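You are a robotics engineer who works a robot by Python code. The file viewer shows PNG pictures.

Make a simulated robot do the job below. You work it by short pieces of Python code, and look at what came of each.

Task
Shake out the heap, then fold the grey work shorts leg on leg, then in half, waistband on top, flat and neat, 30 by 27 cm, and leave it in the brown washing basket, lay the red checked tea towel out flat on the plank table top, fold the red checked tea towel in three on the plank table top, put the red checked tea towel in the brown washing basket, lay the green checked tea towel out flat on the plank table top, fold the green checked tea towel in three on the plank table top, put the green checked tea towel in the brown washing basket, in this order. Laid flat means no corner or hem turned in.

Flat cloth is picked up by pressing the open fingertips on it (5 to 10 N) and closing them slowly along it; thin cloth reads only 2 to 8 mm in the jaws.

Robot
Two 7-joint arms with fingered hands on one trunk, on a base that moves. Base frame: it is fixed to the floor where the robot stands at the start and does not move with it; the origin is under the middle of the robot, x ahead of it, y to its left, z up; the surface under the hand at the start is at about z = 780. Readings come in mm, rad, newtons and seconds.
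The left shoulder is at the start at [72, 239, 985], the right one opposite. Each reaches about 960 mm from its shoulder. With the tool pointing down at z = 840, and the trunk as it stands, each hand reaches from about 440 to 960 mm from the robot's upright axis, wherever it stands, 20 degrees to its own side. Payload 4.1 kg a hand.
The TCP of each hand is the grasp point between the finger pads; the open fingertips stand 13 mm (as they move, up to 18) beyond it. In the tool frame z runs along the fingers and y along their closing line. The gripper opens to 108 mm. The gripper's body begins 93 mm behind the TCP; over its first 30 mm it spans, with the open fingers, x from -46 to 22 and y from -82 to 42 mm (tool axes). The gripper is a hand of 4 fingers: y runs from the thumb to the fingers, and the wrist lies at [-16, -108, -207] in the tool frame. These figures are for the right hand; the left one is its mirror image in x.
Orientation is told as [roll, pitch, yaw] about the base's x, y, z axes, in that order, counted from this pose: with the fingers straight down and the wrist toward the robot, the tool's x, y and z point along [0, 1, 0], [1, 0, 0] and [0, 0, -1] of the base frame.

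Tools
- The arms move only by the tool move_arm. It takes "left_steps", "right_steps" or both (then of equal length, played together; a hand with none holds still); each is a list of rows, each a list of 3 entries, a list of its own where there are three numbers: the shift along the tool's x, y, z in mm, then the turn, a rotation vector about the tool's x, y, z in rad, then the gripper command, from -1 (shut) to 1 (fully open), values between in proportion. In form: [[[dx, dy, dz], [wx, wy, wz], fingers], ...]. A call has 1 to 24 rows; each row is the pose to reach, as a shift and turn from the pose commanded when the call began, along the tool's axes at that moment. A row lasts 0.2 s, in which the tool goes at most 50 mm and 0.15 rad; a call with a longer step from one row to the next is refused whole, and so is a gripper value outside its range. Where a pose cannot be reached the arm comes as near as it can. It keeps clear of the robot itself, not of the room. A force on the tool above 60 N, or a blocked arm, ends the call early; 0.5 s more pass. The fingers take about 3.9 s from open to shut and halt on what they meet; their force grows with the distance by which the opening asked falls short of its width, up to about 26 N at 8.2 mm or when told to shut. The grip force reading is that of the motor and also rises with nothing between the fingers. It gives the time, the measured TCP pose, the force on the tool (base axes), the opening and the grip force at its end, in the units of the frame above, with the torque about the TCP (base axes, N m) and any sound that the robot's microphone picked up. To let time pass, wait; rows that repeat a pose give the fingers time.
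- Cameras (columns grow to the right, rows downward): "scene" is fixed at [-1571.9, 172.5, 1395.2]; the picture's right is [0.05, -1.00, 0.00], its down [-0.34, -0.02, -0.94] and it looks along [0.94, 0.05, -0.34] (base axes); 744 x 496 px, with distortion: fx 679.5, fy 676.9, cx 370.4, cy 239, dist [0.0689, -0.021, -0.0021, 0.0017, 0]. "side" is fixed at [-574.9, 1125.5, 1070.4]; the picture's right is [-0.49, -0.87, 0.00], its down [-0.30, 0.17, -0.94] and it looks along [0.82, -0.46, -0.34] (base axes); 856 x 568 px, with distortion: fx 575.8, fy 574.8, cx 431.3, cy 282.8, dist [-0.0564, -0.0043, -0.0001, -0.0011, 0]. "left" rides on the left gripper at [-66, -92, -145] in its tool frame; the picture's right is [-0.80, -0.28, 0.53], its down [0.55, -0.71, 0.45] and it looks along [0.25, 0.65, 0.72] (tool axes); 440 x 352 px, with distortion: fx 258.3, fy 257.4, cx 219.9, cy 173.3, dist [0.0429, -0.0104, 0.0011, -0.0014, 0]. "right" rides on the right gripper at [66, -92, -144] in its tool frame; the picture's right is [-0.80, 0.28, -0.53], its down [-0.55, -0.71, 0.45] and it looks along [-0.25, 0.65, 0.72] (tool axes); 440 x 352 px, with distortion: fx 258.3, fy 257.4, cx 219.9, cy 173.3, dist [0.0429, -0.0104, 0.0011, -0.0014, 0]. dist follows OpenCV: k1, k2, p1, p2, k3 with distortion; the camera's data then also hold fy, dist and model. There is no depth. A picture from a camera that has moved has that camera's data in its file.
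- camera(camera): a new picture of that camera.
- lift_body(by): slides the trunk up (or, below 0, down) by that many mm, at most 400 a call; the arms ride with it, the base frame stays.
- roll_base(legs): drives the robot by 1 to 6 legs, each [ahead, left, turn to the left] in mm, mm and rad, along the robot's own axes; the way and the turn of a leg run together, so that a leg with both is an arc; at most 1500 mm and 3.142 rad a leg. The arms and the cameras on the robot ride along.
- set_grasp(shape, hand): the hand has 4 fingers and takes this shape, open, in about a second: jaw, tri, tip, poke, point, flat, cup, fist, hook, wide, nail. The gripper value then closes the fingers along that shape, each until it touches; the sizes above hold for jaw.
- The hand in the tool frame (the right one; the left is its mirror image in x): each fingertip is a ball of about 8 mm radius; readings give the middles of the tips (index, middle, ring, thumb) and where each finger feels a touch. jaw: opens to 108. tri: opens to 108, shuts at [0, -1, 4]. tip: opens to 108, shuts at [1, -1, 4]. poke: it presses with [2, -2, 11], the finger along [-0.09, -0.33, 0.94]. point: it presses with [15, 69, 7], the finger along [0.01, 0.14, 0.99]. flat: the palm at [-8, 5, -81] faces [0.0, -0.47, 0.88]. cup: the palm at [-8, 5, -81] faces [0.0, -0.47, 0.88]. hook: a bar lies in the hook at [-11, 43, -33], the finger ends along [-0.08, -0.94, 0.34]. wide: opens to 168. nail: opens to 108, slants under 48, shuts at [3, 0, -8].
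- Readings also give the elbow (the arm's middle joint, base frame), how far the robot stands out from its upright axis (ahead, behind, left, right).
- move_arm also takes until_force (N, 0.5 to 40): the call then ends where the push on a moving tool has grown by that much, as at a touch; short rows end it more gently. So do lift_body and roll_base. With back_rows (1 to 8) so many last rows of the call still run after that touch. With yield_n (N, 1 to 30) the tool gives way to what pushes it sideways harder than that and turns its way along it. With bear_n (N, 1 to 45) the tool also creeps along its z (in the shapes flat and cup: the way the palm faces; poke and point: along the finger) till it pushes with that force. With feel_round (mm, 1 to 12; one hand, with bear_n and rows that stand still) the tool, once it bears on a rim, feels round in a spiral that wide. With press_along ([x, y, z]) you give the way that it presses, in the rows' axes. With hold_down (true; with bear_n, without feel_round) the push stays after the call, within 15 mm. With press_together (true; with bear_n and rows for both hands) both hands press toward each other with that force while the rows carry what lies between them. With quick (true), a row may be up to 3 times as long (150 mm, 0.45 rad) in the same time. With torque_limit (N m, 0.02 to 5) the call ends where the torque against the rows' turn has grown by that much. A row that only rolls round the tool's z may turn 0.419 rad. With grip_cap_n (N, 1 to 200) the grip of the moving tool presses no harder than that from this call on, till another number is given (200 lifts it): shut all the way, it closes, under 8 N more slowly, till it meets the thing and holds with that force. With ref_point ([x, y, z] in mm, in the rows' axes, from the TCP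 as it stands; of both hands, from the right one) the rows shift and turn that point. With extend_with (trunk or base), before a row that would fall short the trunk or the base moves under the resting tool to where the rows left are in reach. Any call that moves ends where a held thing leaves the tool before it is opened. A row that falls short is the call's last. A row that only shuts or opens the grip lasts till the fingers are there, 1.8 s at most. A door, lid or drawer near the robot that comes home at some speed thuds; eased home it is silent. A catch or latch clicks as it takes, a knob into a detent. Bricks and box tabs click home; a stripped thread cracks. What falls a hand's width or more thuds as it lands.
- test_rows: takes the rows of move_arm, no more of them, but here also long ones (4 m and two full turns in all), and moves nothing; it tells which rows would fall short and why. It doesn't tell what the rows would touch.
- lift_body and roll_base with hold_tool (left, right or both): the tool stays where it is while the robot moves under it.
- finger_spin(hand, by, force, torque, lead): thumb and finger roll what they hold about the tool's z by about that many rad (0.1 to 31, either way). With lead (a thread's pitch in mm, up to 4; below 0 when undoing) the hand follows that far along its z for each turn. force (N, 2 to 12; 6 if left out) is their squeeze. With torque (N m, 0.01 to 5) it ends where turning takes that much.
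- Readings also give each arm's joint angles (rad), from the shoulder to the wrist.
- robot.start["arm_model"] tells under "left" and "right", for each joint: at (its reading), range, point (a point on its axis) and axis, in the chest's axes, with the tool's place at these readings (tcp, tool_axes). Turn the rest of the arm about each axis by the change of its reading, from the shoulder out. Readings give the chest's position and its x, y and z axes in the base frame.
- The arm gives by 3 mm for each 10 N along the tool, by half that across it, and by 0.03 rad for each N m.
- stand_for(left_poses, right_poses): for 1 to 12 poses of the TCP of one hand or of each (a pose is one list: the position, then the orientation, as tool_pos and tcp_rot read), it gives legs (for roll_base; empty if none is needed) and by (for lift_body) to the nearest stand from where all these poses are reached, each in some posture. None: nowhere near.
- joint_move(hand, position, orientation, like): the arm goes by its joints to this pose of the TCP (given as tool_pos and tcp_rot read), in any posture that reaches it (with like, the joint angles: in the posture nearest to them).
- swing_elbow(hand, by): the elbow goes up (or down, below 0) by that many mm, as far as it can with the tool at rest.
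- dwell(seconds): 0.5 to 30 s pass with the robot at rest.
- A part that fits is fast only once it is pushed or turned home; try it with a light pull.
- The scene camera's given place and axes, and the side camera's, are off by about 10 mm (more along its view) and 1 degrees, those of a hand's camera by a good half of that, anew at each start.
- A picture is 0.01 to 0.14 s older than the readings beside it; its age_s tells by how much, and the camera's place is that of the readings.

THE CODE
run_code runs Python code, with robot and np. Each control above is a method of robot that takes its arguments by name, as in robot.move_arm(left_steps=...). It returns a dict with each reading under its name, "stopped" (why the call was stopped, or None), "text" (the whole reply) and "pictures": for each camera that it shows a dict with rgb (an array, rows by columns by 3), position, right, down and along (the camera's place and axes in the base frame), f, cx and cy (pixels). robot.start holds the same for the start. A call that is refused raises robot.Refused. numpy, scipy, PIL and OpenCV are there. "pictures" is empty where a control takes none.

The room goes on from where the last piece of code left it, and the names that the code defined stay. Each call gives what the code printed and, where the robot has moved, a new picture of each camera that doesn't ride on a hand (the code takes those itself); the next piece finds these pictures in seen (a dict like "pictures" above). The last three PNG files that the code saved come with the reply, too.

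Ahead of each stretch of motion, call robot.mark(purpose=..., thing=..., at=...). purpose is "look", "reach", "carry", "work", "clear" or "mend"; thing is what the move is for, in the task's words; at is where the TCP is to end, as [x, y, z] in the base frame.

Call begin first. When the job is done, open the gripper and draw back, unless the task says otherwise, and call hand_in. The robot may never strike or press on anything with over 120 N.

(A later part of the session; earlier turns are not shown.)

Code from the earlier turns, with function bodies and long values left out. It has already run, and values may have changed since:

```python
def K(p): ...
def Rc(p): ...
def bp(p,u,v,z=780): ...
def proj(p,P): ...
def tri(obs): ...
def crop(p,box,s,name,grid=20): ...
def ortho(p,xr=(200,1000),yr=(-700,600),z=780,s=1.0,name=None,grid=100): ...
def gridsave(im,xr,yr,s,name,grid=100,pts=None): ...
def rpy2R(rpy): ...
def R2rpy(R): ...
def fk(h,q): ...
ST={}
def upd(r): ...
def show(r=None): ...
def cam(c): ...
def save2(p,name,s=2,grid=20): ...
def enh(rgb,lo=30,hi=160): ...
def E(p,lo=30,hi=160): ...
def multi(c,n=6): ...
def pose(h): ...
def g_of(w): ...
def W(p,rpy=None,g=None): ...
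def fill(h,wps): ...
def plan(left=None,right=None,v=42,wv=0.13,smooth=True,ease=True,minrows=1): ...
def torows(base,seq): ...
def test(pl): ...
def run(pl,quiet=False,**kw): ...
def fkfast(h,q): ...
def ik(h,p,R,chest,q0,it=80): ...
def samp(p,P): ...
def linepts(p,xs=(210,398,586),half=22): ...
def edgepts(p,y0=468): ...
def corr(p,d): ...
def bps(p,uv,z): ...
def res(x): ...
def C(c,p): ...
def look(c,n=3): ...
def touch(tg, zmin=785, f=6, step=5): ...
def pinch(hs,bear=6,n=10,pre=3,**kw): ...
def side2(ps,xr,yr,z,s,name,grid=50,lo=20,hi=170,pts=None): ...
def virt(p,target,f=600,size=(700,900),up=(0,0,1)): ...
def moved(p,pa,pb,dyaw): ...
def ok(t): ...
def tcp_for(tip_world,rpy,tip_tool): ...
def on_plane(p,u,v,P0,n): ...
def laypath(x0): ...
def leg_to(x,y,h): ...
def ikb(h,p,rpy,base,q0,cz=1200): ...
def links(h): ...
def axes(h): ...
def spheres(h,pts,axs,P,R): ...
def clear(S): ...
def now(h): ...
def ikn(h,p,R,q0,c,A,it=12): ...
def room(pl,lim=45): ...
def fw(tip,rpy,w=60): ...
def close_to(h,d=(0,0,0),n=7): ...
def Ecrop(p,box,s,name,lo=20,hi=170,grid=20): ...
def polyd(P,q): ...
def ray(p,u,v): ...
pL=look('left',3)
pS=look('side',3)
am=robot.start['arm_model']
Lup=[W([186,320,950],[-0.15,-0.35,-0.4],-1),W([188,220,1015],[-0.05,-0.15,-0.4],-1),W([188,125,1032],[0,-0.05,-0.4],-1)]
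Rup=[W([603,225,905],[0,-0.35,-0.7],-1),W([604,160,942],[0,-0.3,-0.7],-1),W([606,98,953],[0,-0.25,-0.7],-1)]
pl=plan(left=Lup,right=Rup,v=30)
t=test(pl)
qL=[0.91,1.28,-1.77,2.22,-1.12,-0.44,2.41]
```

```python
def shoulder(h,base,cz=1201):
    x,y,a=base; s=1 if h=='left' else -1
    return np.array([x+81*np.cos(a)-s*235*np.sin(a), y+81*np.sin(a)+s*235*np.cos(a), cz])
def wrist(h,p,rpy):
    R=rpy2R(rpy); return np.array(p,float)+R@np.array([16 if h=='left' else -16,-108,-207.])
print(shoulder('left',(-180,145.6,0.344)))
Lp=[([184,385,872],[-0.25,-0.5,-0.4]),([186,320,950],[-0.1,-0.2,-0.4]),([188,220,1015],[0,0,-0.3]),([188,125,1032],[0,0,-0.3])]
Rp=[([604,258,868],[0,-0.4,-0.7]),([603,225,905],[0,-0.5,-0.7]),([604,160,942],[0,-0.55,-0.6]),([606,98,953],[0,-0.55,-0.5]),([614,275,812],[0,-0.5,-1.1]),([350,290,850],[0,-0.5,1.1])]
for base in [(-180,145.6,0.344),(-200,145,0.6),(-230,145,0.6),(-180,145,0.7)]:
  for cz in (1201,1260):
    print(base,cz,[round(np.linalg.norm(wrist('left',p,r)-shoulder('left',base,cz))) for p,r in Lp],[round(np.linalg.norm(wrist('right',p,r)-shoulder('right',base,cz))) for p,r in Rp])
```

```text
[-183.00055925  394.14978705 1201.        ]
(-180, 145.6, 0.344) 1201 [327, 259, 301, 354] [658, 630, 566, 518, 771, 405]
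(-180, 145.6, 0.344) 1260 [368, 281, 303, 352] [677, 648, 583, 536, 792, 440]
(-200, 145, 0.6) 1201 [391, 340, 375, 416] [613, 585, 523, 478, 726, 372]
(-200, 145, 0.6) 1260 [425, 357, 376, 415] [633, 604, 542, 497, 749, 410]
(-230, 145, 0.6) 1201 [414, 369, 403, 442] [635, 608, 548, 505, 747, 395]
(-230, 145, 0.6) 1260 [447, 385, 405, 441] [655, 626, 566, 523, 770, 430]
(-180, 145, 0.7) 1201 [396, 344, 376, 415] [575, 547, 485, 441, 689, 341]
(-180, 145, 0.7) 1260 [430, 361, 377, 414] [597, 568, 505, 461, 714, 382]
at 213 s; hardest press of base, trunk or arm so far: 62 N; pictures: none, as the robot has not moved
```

```python
robot.mark(purpose='work',thing='grey work shorts',at=[604,258,868])
r=robot.roll_base(legs=[[0,0,0.35]],hold_tool='both'); upd(r); show()
Lup=[W([186,320,950],[-0.12,-0.3,-0.4],-1),W([188,220,1015],[-0.03,-0.12,-0.35],-1),W([188,125,1032],[0,-0.05,-0.3],-1)]
Rup=[W([603,225,905],[0,-0.5,-0.65],-1),W([604,160,942],[0,-0.55,-0.55],-1),W([606,98,953],[0,-0.55,-0.5],-1)]
pl=plan(left=Lup,right=Rup,v=30)
print([round(float(np.linalg.norm(a[0]-b[0]))) for a,b in zip(pl['left'],pl['right'])])
t=test(pl); print(ok(t),room(pl))
```

```text
t 217.3 stopped None base [-181.2, 143.0, 0.675] chest [-174.1, 146.7, 1201.5]
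  left [187.7, 379.9, 871.5] [-0.248, -0.497, -0.41] F [3.9, -0.7, 2.4] w 0.0 gf 26.1 elb [-167.0, 745.0, 1120.0] q [1.1, 0.89, -1.76, 2.02, -1.0, -0.22, 2.36]
  right [605.5, 247.0, 868.0] [-0.004, -0.396, -0.709] F [-2.4, -0.1, -0.9] w 0.0 gf 26.4 elb [419.0, 71.0, 1200.0] q [1.35, 0.88, -1.64, 1.36, -2.34, 1.77, -0.92]
[437, 434, 432, 430, 429, 428, 427, 427, 426, 426, 426, 426]
TEST 12 rows: every row is in reach
left fingertips at the last pose, as now bent (base frame): [[188.0, 115.0, 1028.0], [191.0, 138.0, 1028.0], [194.0, 151.0, 1032.0], [182.0, 126.0, 1029.0]]
right fingertips at the last pose, as now bent (base frame): [[621.0, 102.0, 952.0], [608.0, 84.0, 953.0], [594.0, 74.0, 952.0], [606.0, 100.0, 951.0]]
ROOM left {} end q [ 2.49  0.16 -1.88  2.32  0.62 -0.7   2.39]
ROOM right {} end q [ 1.47  1.32 -1.81  1.91 -2.55  1.73 -0.93]
True 47
at 217 s; hardest press of base, trunk or arm so far: 62 N; pictures: scene, side
```

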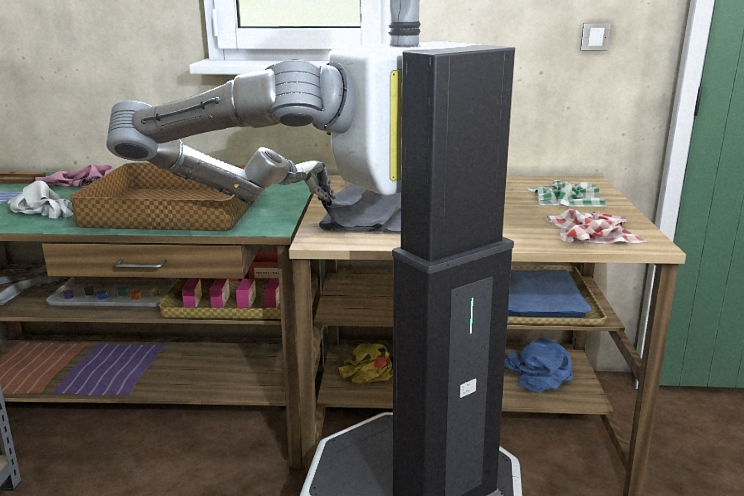

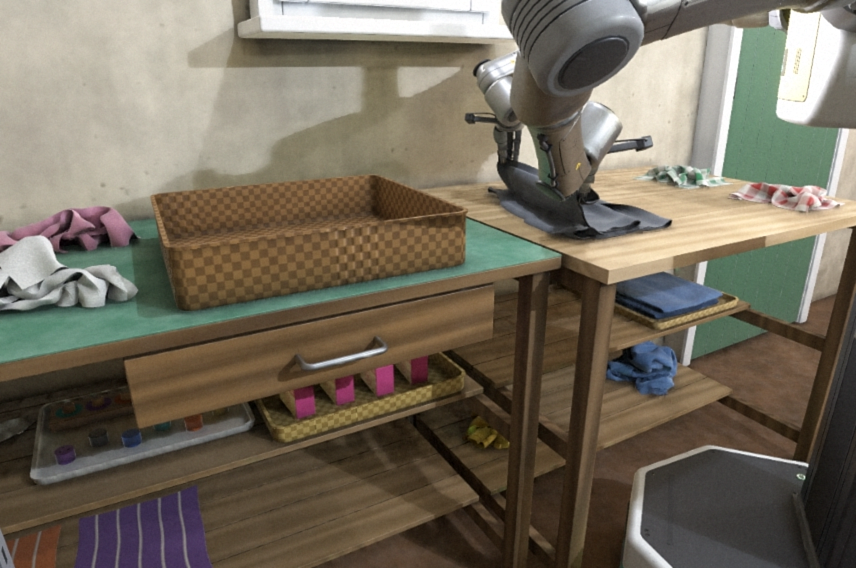

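```python
robot.mark(purpose='mend',thing='grey work shorts',at=[188,125,1032])
run(pl)
pL=look('left',3); pR=look('right',3); pS=look('side',3); pC=look('scene',3)
Ecrop(pL,(0,0,440,352),2,'L.png')
Ecrop(pS,(460,40,720,270),4,'S.png',lo=10,hi=190)
Ecrop(pR,(0,0,440,352),2,'R.png',lo=10,hi=160)
```

```text
t 221.5 stopped None base [-181.2, 143.0, 0.675] chest [-173.5, 144.1, 1201.8]
  left [187.6, 124.9, 1032.3] [0.0, -0.047, -0.3] F [2.8, -1.4, -1.3] w 0.0 gf 25.6 elb [65.0, 451.0, 1437.0] q [2.25, 0.18, -1.71, 2.34, 0.77, -0.94, 2.13]
  right [605.6, 97.5, 952.3] [0.0, -0.555, -0.499] F [-0.6, 0.7, 0.0] w 0.0 gf 25.8 elb [405.0, -63.0, 1304.0] q [1.58, 1.29, -1.97, 1.9, -2.5, 1.7, -0.85]
NOTE ["left joints allow a turn about the tool's z of: [1.222, 0.0]", "right joints allow a turn about the tool's z of: [4.538, -1.571]", 'hardest press of base, trunk or arm so far: 62 N', 'stops so far: 1']
at 223 s; hardest press of base, trunk or arm so far: 62 N; pictures: scene, side, L.png, S.png, R.png
```

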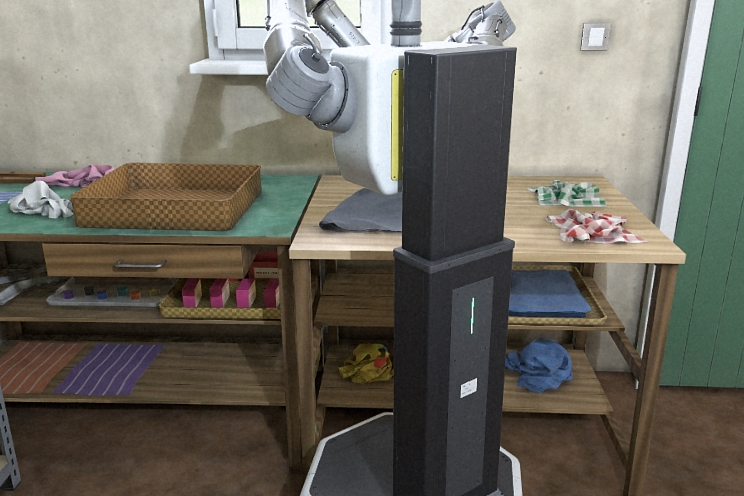

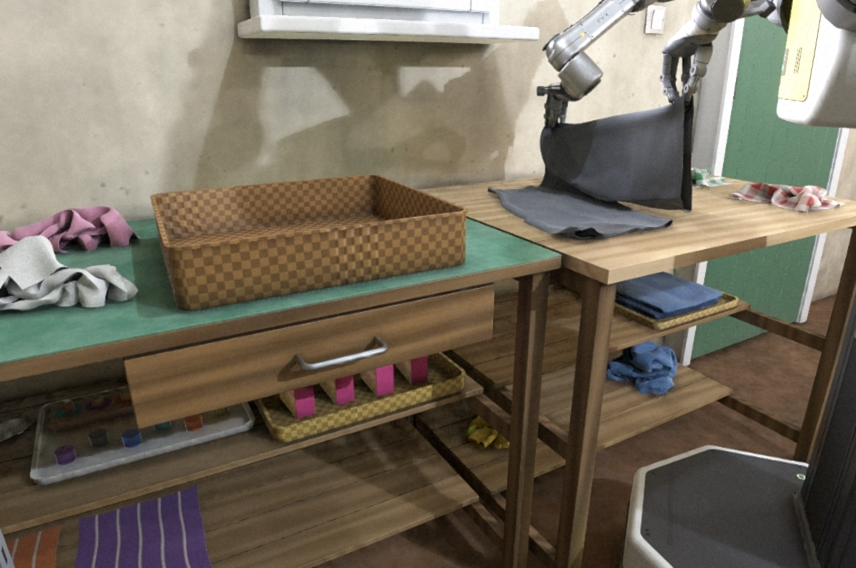

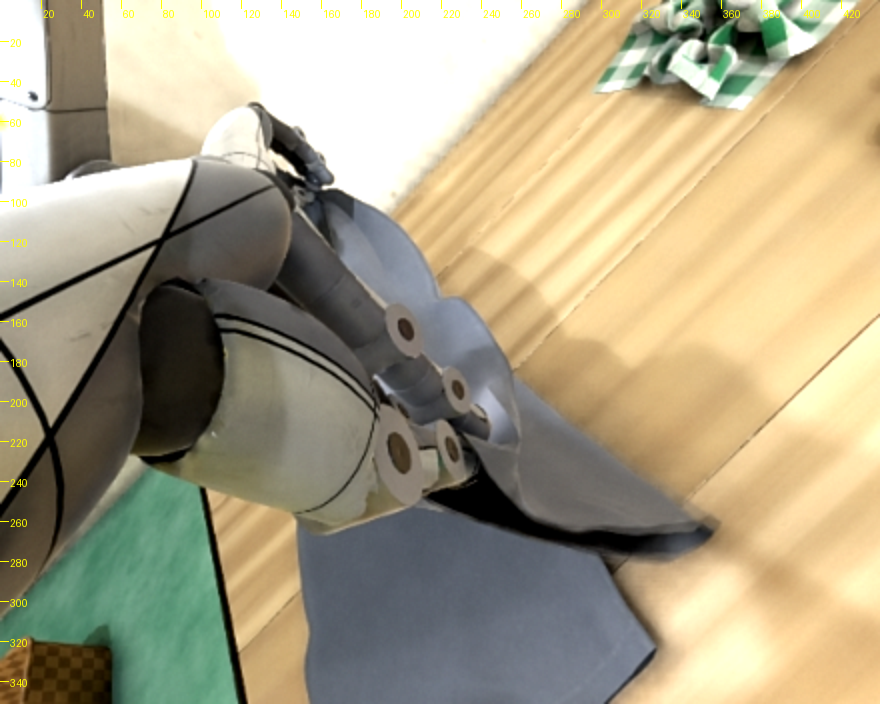

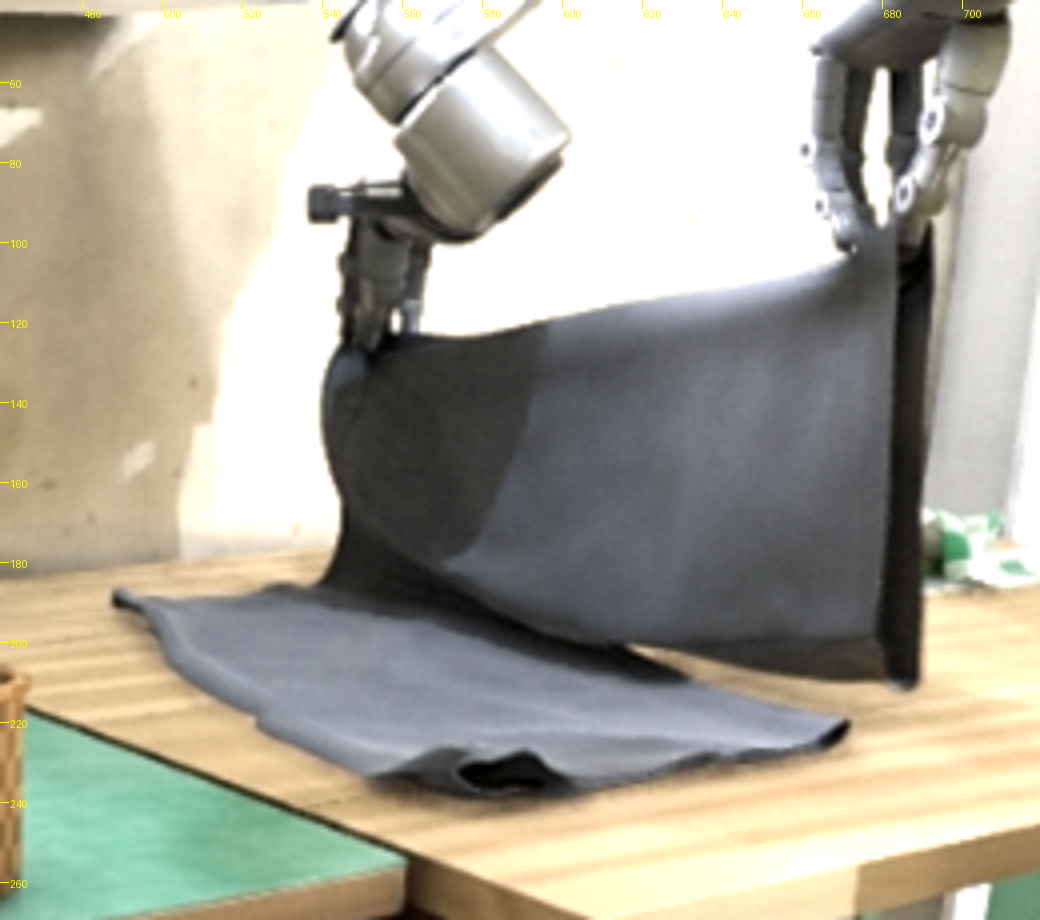

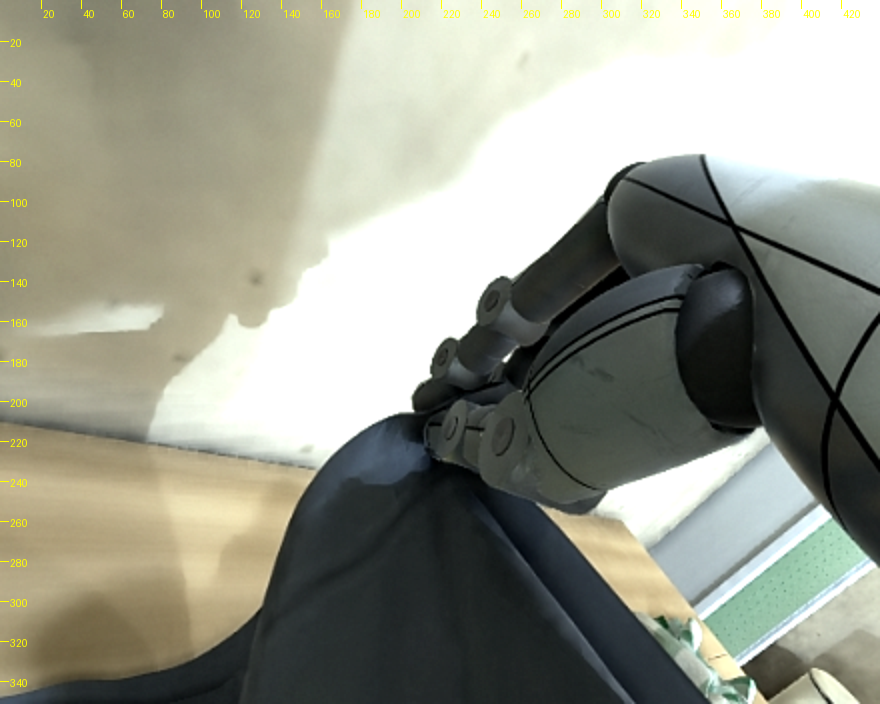

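```python
print('top inner hem',tri([(pL,356,266),(pS,688,211)]))
print('bottom inner hem',tri([(pL,327,325),(pS,671,220)]), bp(pL,327,325,790))
print('top true hem corner',tri([(pL,258,222),(pS,692,96)]))
ortho(E(pL,10,190),(100,700),(-50,480),790,1.4,'O.png',50)
Ecrop(pL,(130,70,380,300),4,'L.png')
```

```text
top inner hem (array([179.55262112,  77.10133883, 804.62462962]), [3.478726113804411, 3.478726113804379])
bottom inner hem (array([160.1226326 , 152.3096513 , 797.47064505]), [4.601837567578533, 4.601837567578707]) [157.77187545 150.79944388 790.        ]
top true hem corner (array([ 175.98598531,  111.19544409, 1032.9968827 ]), [9.76731442989199, 9.767314429892028])
at 223 s; hardest press of base, trunk or arm so far: 62 N; pictures: O.png, L.png
```

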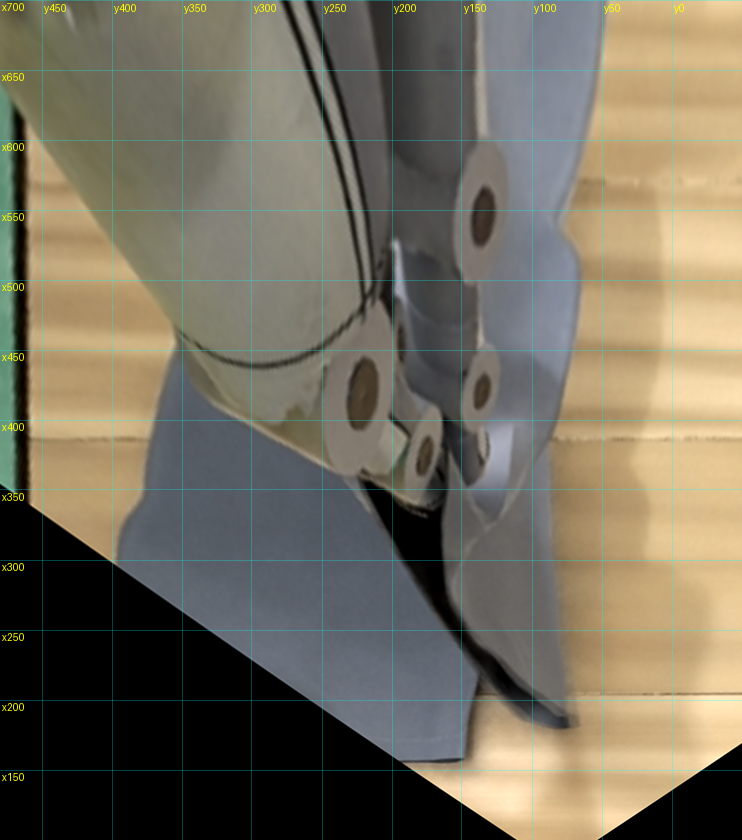

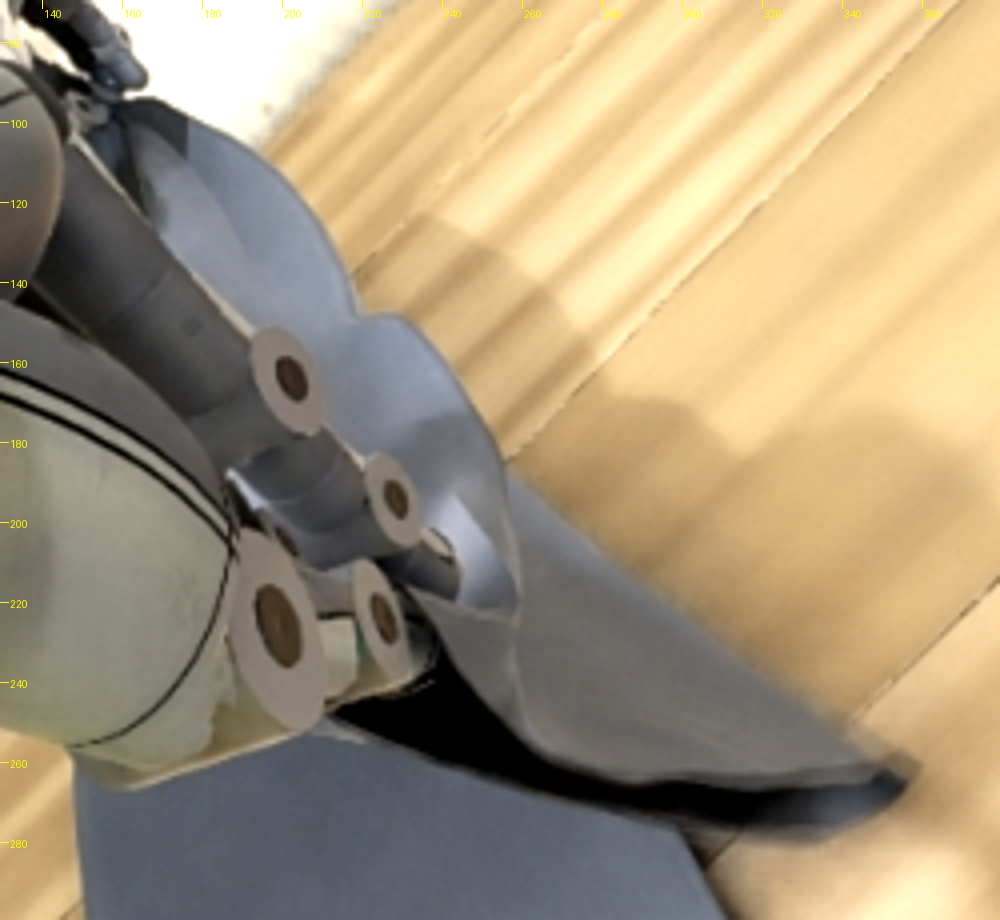

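```python
Ldn=[W([186,200,1024],[-0.03,-0.05,-0.3],-1),W([185,275,978],[-0.1,-0.08,-0.3],-1),W([185,333,912],[-0.18,-0.12,-0.3],-1),W([186,363,855],[-0.25,-0.15,-0.3],-1),W([187,373,823],[-0.3,-0.15,-0.3],-1)]
Rdn=[W([607,150,945],[0,-0.55,-0.58],-1),W([609,203,912],[0,-0.55,-0.7],-1),W([610,240,870],[0,-0.55,-0.82],-1),W([612,262,838],[0,-0.55,-0.93],-1),W([613,270,820],[0,-0.55,-1.0],-1)]
pl=plan(left=Ldn,right=Rdn,v=30)
print([round(float(np.linalg.norm(a[0]-b[0]))) for a,b in zip(pl['left'],pl['right'])])
t=test(pl); m=room(pl); print(ok(t),m)
if ok(t) and m>15:
    robot.mark(purpose='work',thing='grey work shorts',at=[187,373,823])
    run(pl)
    pL=look('left',3); pR=look('right',3); pS=look('side',3); pC=look('scene',3)
    Ecrop(pL,(0,0,440,352),2,'L.png')
    Ecrop(pC,(300,150,410,250),8,'C.png',lo=10,hi=190,grid=10)
    Ecrop(pS,(470,120,720,290),4,'S.png',lo=10,hi=190)
```

```text
[427, 429, 431, 432, 434, 435, 435, 436, 437, 437, 438, 438, 438]
TEST 13 rows: every row is in reach
left fingertips at the last pose, as now bent (base frame): [[188.0, 362.0, 821.0], [191.0, 384.0, 815.0], [196.0, 398.0, 815.0], [183.0, 372.0, 820.0]]
right fingertips at the last pose, as now bent (base frame): [[628.0, 268.0, 821.0], [608.0, 258.0, 821.0], [591.0, 255.0, 821.0], [614.0, 273.0, 819.0]]
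ROOM left {} end q [ 1.29  0.77 -1.99  2.09 -0.17 -0.4   1.87]
ROOM right {} end q [ 1.31  0.51 -1.75  0.74 -2.25  1.83 -0.9 ]
True 49
t 225.7 stopped None base [-181.2, 143.0, 0.675] chest [-173.9, 147.0, 1201.3]
  left [185.8, 373.8, 821.7] [-0.297, -0.152, -0.304] F [3.1, -2.0, 2.2] w 0.0 gf 26.0 elb [-97.0, 728.0, 1154.0] q [1.29, 0.76, -2.0, 2.1, -0.17, -0.42, 1.87]
  right [612.3, 271.1, 820.8] [0.0, -0.546, -1.0] F [-0.9, -1.3, 1.9] w 0.0 gf 24.9 elb [377.0, 185.1, 1145.0] q [1.34, 0.53, -1.82, 0.78, -2.18, 1.81, -0.87]
NOTE ["left joints allow a turn about the tool's z of: [5.76, -2.094]", "right joints allow a turn about the tool's z of: [0.349, -2.094]", 'hardest press of base, trunk or arm so far: 62 N', 'stops so far: 1']
at 226 s; hardest press of base, trunk or arm so far: 62 N; pictures: scene, side, L.png, C.png, S.png
```

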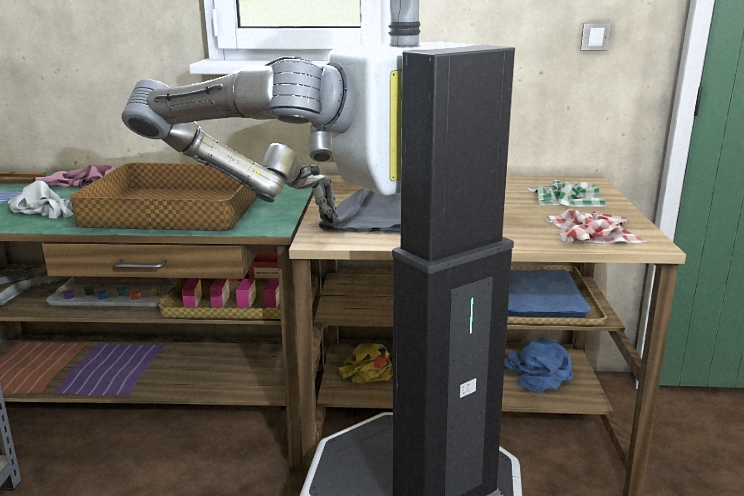

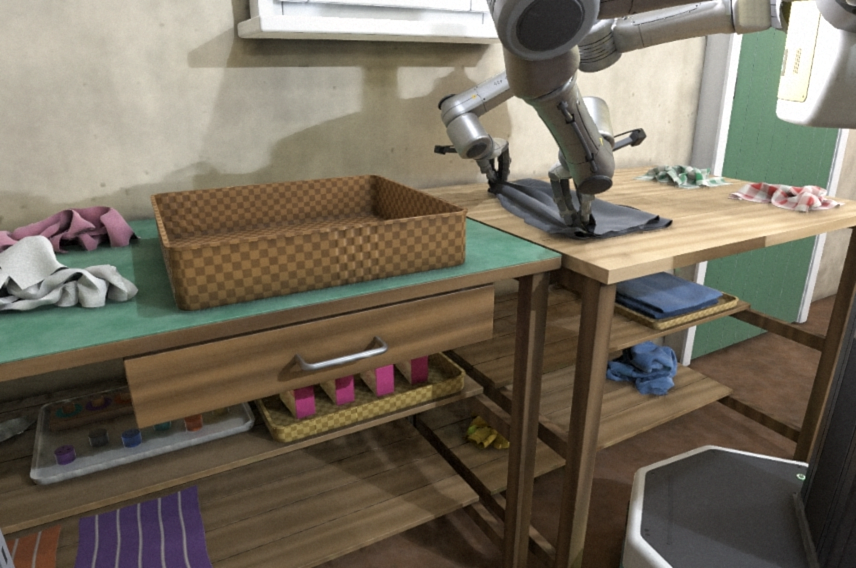

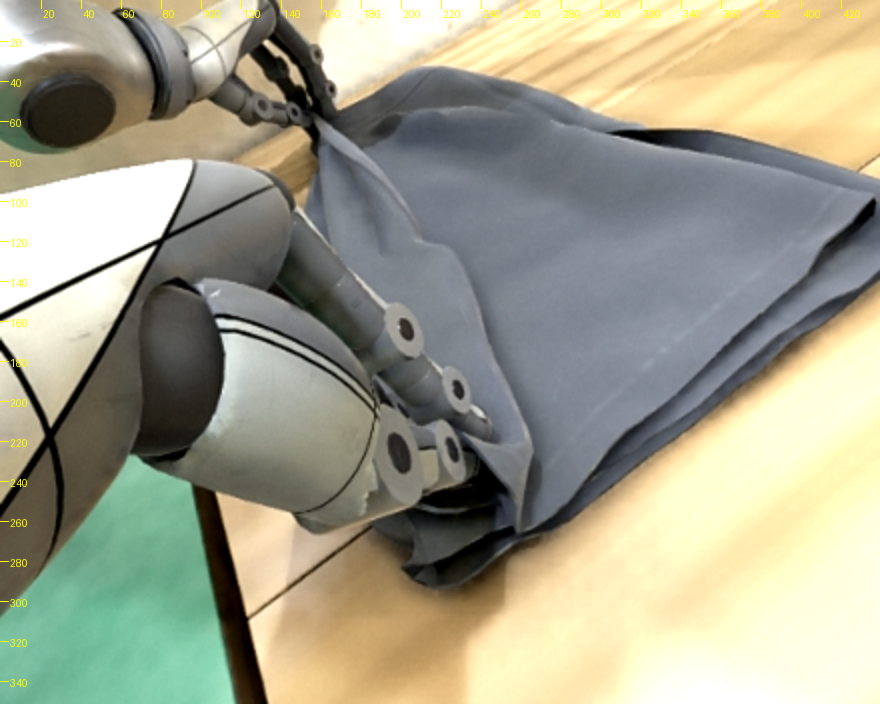

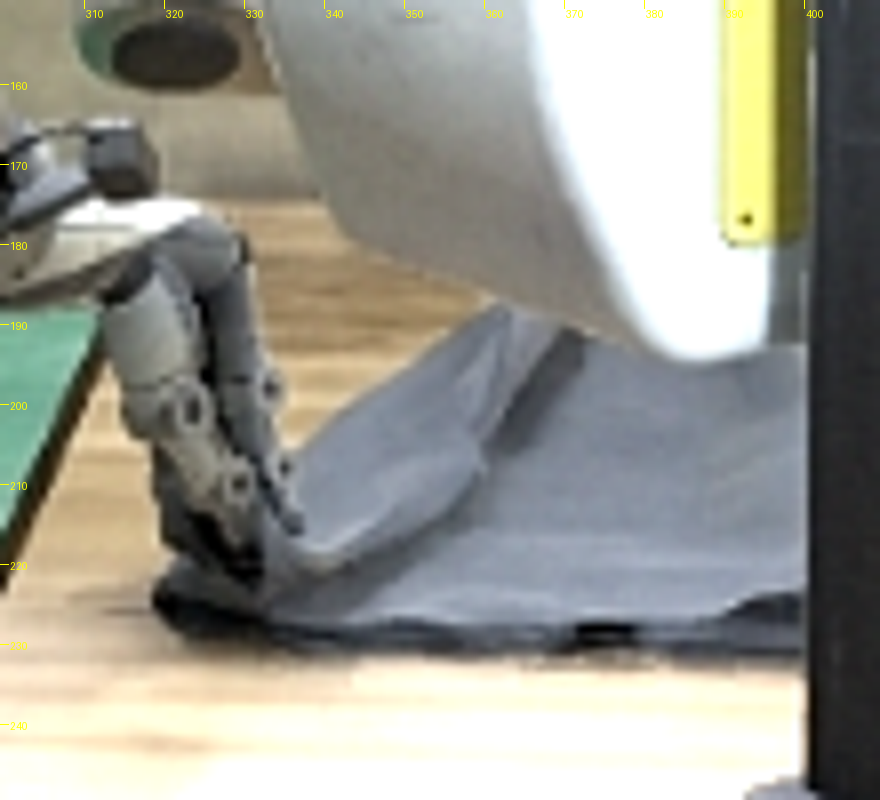

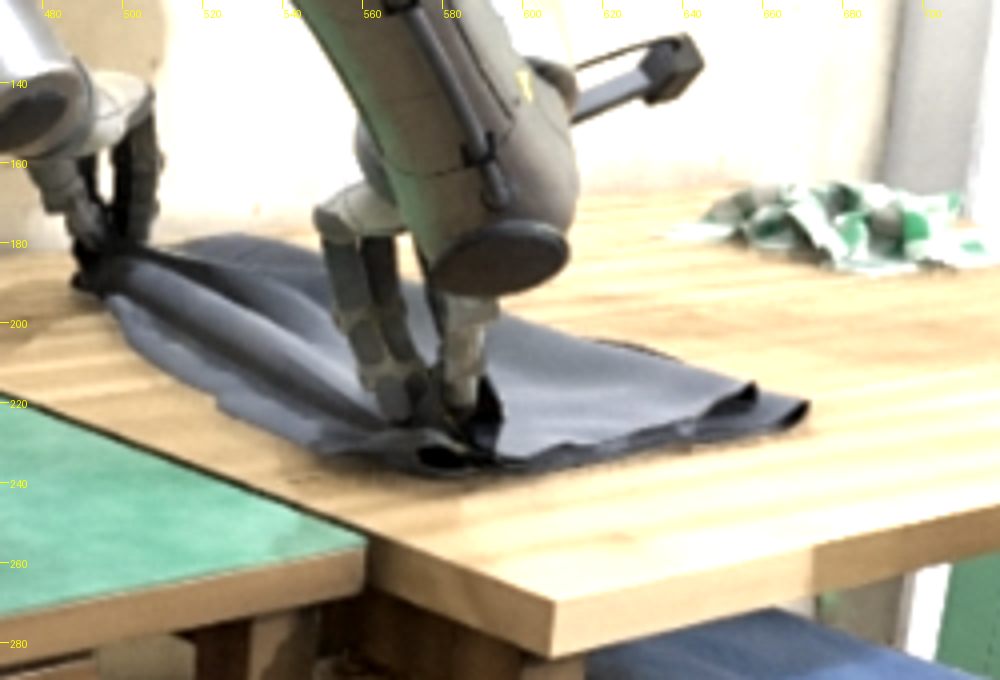

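```python
Rr=rpy2R([0,-0.55,-1.0]); p0=np.array([613,270,820.])
yh=np.array([np.cos(-1.0),np.sin(-1.0),0])
seq1=[(p0-yh*4,Rr,g_of(12)),(p0-yh*9,Rr,g_of(22)),(p0-yh*15,Rr,g_of(32)),(p0-yh*24+[0,0,1],Rr,g_of(36)),(p0-yh*36+[0,0,3],Rr,g_of(38)),(p0-yh*48+[0,0,12],Rr,g_of(40)),(p0-yh*52+[0,0,40],Rr,g_of(44))]
pl1={'right':seq1}
t=test(pl1); m=room(pl1); print(ok(t),m)
if ok(t) and m>15:
    robot.mark(purpose='clear',thing='grey work shorts',at=seq1[-1][0].round().tolist())
    run(pl1)
    pL=look('left',3); pC=look('scene',3)
    Ecrop(pL,(0,0,440,352),2,'L.png')
    Ecrop(pC,(300,150,410,250),8,'C.png',lo=10,hi=190,grid=10)
    pl=plan(right=[W([520,260,915],[0,-0.45,-0.2],g_of(50)),W([420,215,915],[0,-0.4,0.6],g_of(50)),W([340,215,890],[0,-0.45,1.15],g_of(50))],v=35)
    t=test(pl); m=room(pl); print(ok(t),m)
```

```text
TEST 7 rows: every row is in reach
right fingertips at the last pose, as now bent (base frame): [[600.0, 310.0, 860.0], [581.0, 301.0, 861.0], [564.0, 298.0, 860.0], [587.0, 316.0, 858.0]]
ROOM right {} end q [ 1.41  0.47 -1.8   0.78 -2.15  1.9  -0.88]
True 74
t 227.9 stopped None base [-181.2, 143.0, 0.675] chest [-173.8, 147.5, 1201.3]
  left [187.0, 373.8, 822.6] [-0.297, -0.152, -0.302] F [1.2, -1.6, 2.0] w 0.0 gf 26.3 elb [-97.0, 728.0, 1155.0] q [1.3, 0.76, -2.0, 2.1, -0.16, -0.42, 1.87]
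  right [585.9, 314.4, 860.1] [-0.003, -0.553, -0.998] F [0.4, -0.4, 0.3] w 41.9 gf 0.1 elb [368.0, 210.0, 1167.0] q [1.42, 0.48, -1.81, 0.8, -2.15, 1.9, -0.87]
NOTE ["right joints allow a turn about the tool's z of: [0.524, -2.094]", 'hardest press of base, trunk or arm so far: 62 N', 'stops so far: 1']
TEST 18 rows: right hand would fall short: row 12, 13, 14, 15, 16, 17, 18 (row 12: joint 5 at its end (1 is at the shoulder); short by 14.0 mm and 0.105 rad; another posture of the arm reaches the last pose; with extend_with the robot looks for a place from which the rows are in reach)
right fingertips at the last pose, as now bent (base frame): [[344.0, 243.0, 899.0], [360.0, 235.0, 899.0], [375.0, 228.0, 903.0], [331.0, 190.0, 874.0]]
ROOM right {} end q [ 0.04  1.5  -0.45  2.42 -2.86  0.5  -2.05]
False 77
at 228 s; hardest press of base, trunk or arm so far: 62 N; pictures: scene, side, L.png, C.png
```

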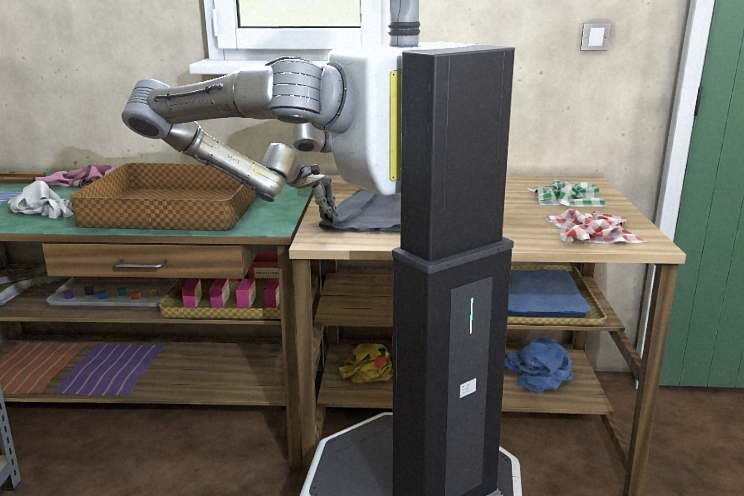

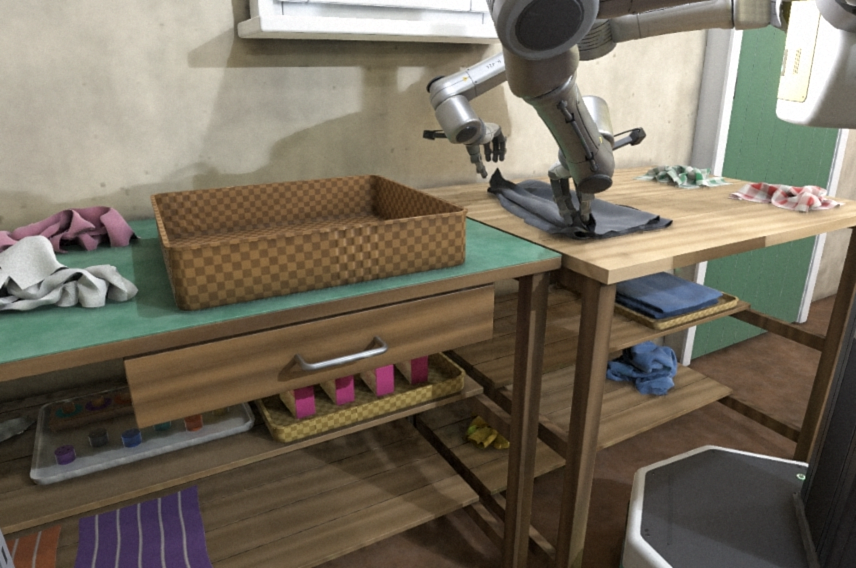

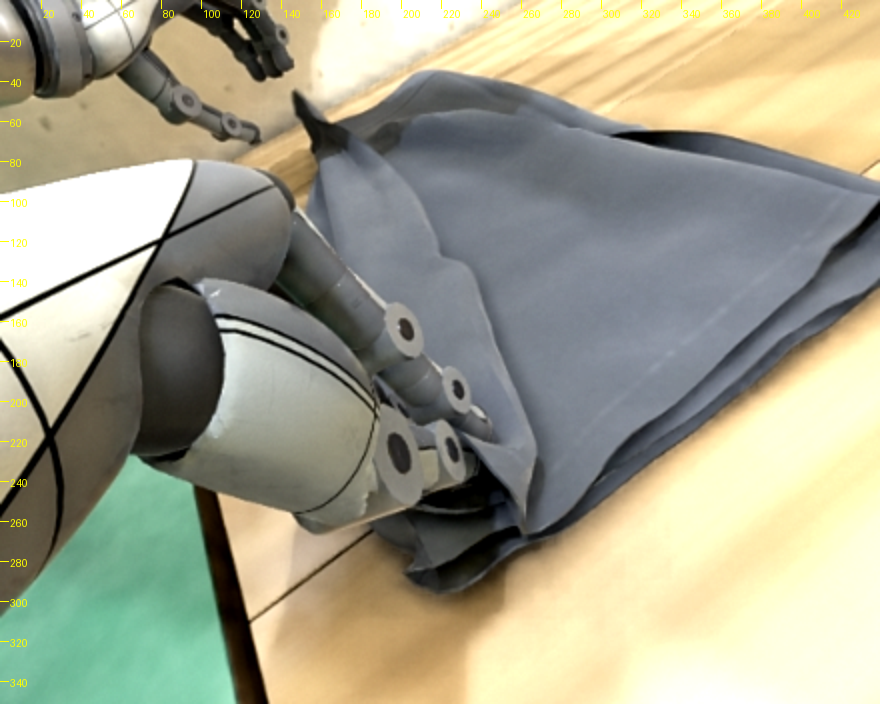

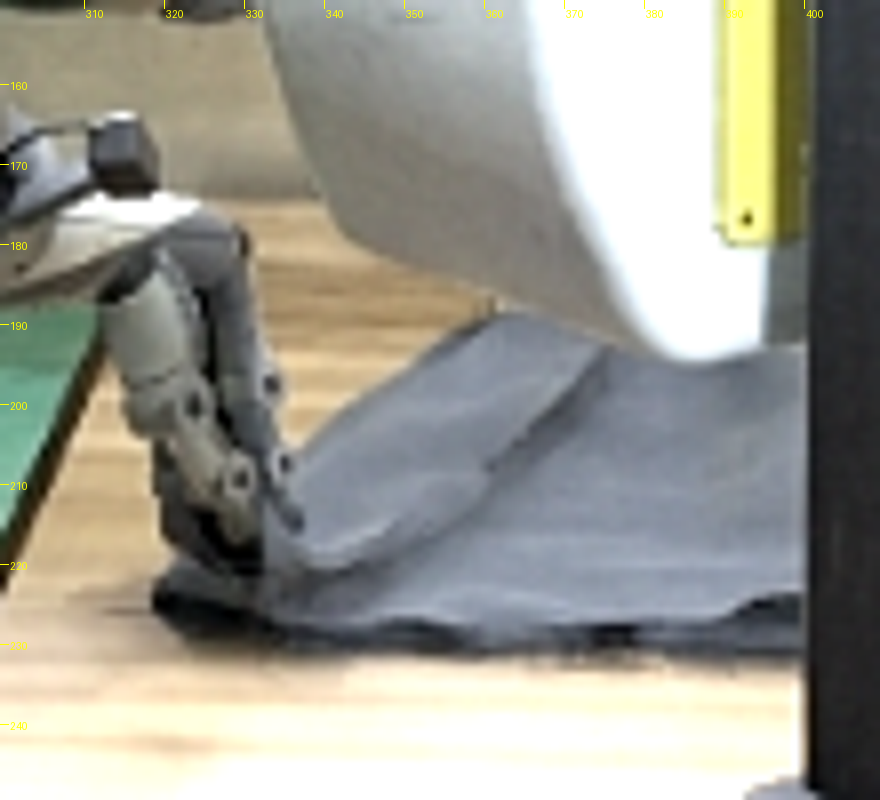

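```python
pL=look('left',4); pR=look('right',4); pS=look('side',4); pC=look('scene',4)
Ecrop(pL,(130,20,300,190),6,'L.png',lo=30,hi=150,grid=10)
Ecrop(pR,(0,0,440,352),2,'R.png',lo=10,hi=150)
Ecrop(pS,(480,155,600,245),9,'S.png',lo=10,hi=150,grid=10)
```

```text
at 228 s; hardest press of base, trunk or arm so far: 62 N; pictures: L.png, R.png, S.png
```

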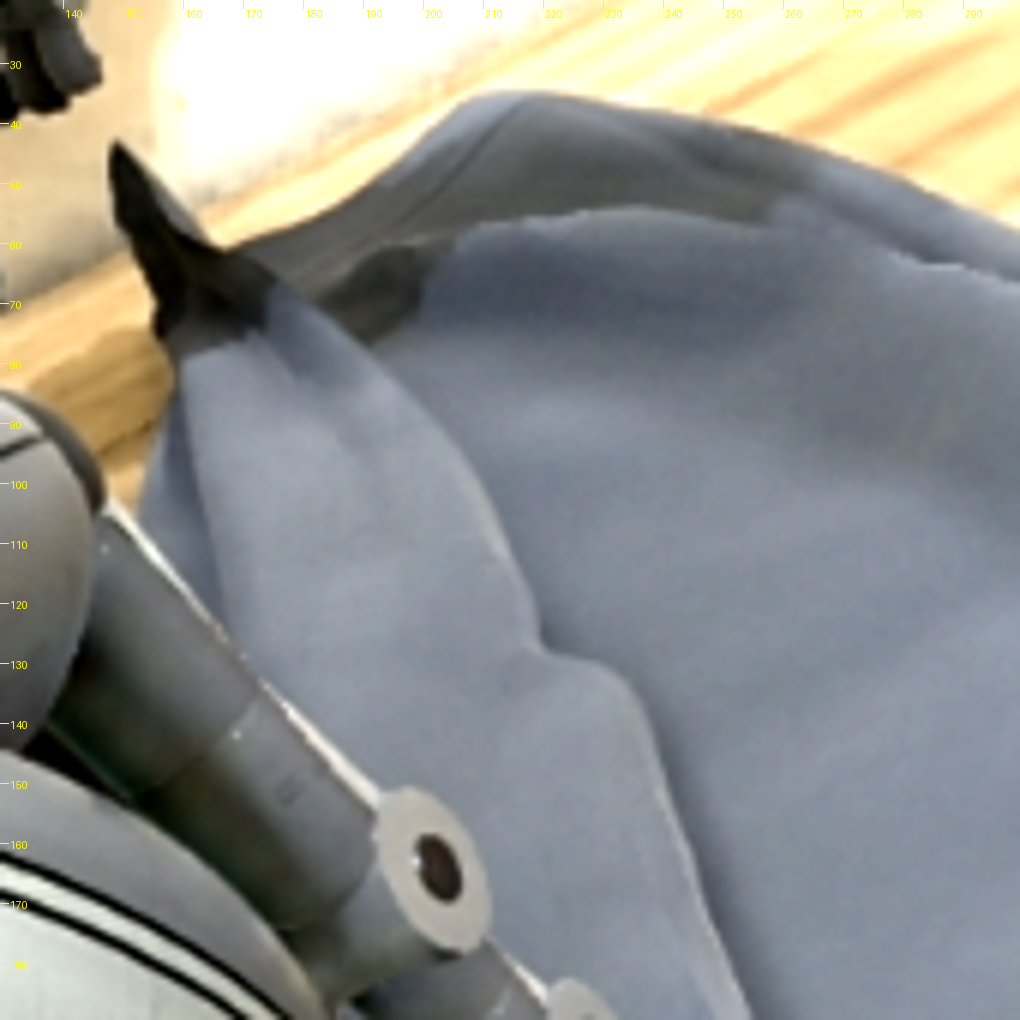

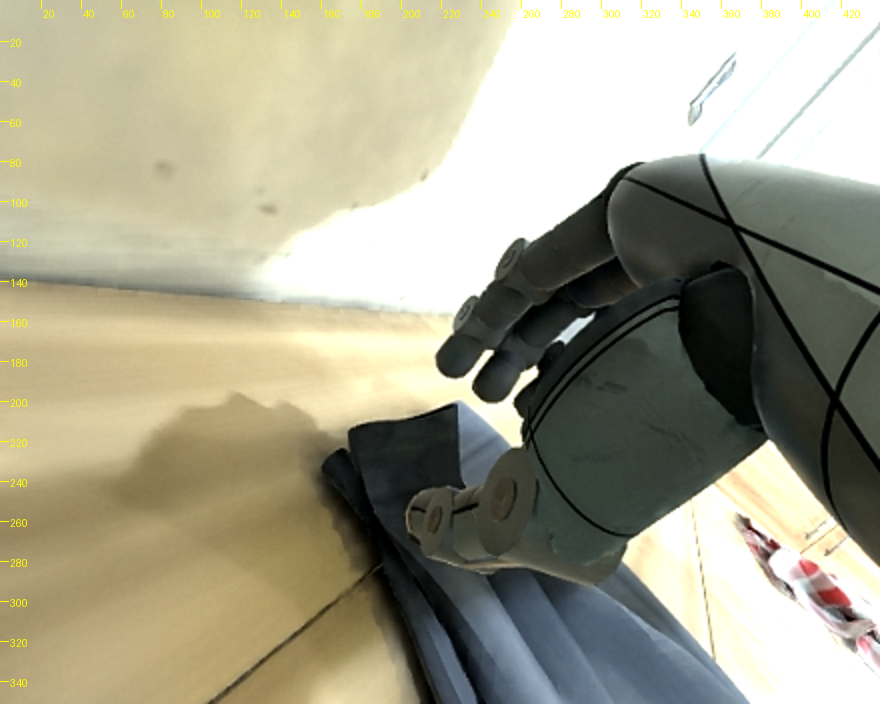

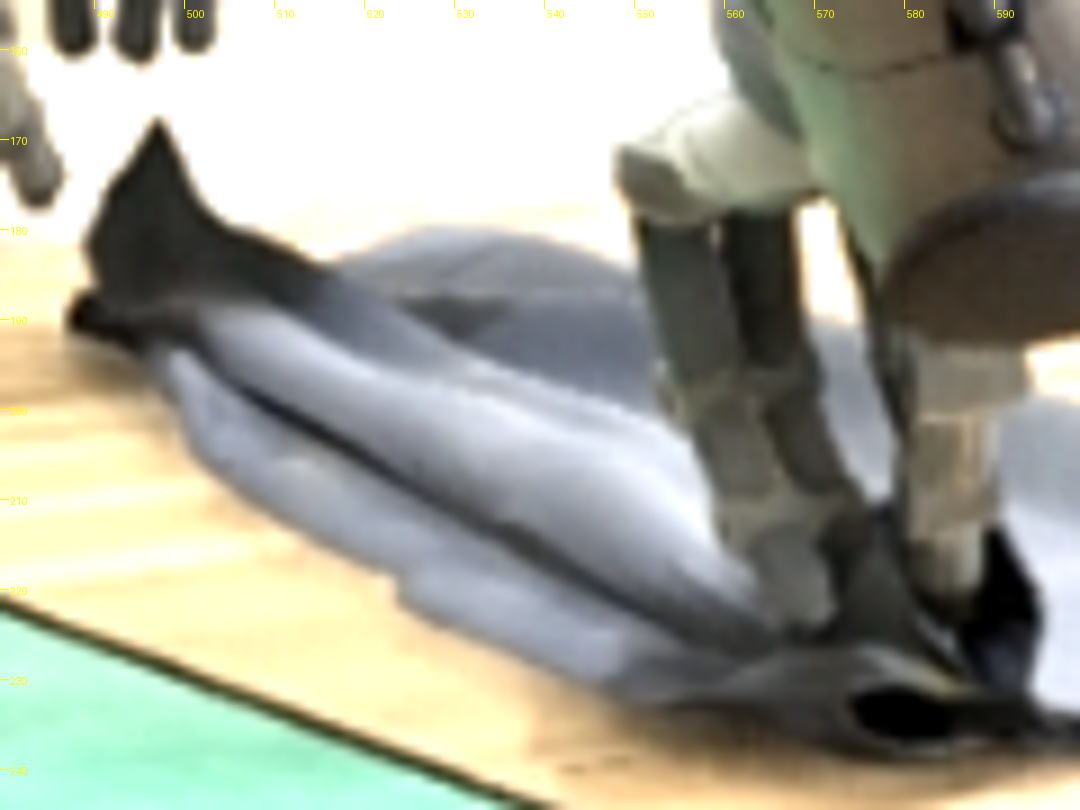

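```python
print('tip',tri([(pL,149,43),(pR,228,201),(pS,497,168)]))
print('wb ridge',tri([(pR,175,213),(pS,490,178)]))
print('bottom corner',tri([(pR,163,231),(pS,488,189)]))
edgeC=np.array([(333,216),(338,220.5),(343,220),(350,216.5),(356,212.5),(360,208),(364,205),(370,198.5),(375,193)])
edgeL=[(266,228),(262,205),(254,188),(247,165),(241,150),(235,134),(228,130),(220,127),(214,113),(208,98),(200,87),(192,80),(183,72),(175,66),(166,61)]
for (u,v) in edgeL:
    o=np.array(pL['position'],float); d=ray(pL,u,v)
    ss=np.arange(120,700,2.0); pts=o+ss[:,None]*d
    uv=proj(pC,pts); ds=np.array([polyd(edgeC,q) for q in uv])
    loc=[i for i in range(1,len(ds)-1) if ds[i]<=ds[i-1] and ds[i]<=ds[i+1] and ds[i]<2.5]
    print((u,v),[(pts[i].round().tolist(),round(float(ds[i]),1)) for i in loc], 'z805',bp(pL,u,v,805).round(),'z815',bp(pL,u,v,815).round())
for uv in [(211,35),(240,39),(270,48),(305,63),(436,99)]: print(uv,bp(pL,*uv,800).round(),bp(pL,*uv,815).round())
print('fold top',tri([(pL,213,35),(pS,529,180)]))
ortho(E(pL,10,190),(100,700),(50,480),802,1.6,'O.png',50)
```

```text
tip (array([598.08848875, 275.30552618, 852.59493362]), [1.1364947281581077, 0.6487675817208792, 1.1812994185128607])
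wb ridge (array([622.54792362, 284.38486551, 819.20274517]), [6.538562349718903, 6.538562349718657])
bottom corner (array([621.39824727, 287.48827233, 795.1107683 ]), [2.3570594615706653, 2.357059461570733])
(266, 228) [([160.0, 355.0, 826.0], 0.1)] z805 [173. 349. 805.] z815 [167. 352. 815.]
(262, 205) [([188.0, 340.0, 809.0], 0.2)] z805 [191. 339. 805.] z815 [183. 342. 815.]
(254, 188) [([209.0, 333.0, 805.0], 0.1)] z805 [209. 333. 805.] z815 [201. 337. 815.]
(247, 165) [([237.0, 321.0, 805.0], 0.1)] z805 [236. 321. 805.] z815 [226. 326. 815.]
(241, 150) [([259.0, 313.0, 805.0], 0.1)] z805 [258. 313. 805.] z815 [246. 318. 815.]
(235, 134) [([283.0, 303.0, 807.0], 0.2)] z805 [286. 302. 805.] z815 [272. 308. 815.]
(228, 130) [([301.0, 302.0, 804.0], 0.1)] z805 [299. 303. 805.] z815 [284. 308. 815.]
(220, 127) [([322.0, 302.0, 799.0], 0.0)] z805 [312. 305. 805.] z815 [297. 311. 815.]
(214, 113) [([354.0, 292.0, 800.0], 0.1)] z805 [346. 294. 805.] z815 [328. 301. 815.]
(208, 98) [([390.0, 280.0, 805.0], 0.1)] z805 [389. 280. 805.] z815 [368. 287. 815.]
(200, 87) [([433.0, 270.0, 805.0], 0.1)] z805 [433. 270. 805.] z815 [410. 278. 815.]
(192, 80) [([479.0, 263.0, 802.0], 0.1)] z805 [472. 265. 805.] z815 [446. 273. 815.]
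(183, 72) [] z805 [524. 259. 805.] z815 [494. 267. 815.]
(175, 66) [] z805 [573. 254. 805.] z815 [540. 263. 815.]
(166, 61) [] z805 [628. 253. 805.] z815 [591. 261. 815.]
(211, 35) [653. 129. 800.] [598. 153. 815.]
(240, 39) [540. 125. 800.] [496. 150. 815.]
(270, 48) [437. 136. 800.] [402. 160. 815.]
(305, 63) [340. 154. 800.] [315. 177. 815.]
(436, 99) [179. 166. 800.] [169. 187. 815.]
fold top (array([661.51132645, 120.96924068, 798.00048921]), [2.1559019604978116, 2.155901960497728])
at 228 s; hardest press of base, trunk or arm so far: 62 N; pictures: O.png
```

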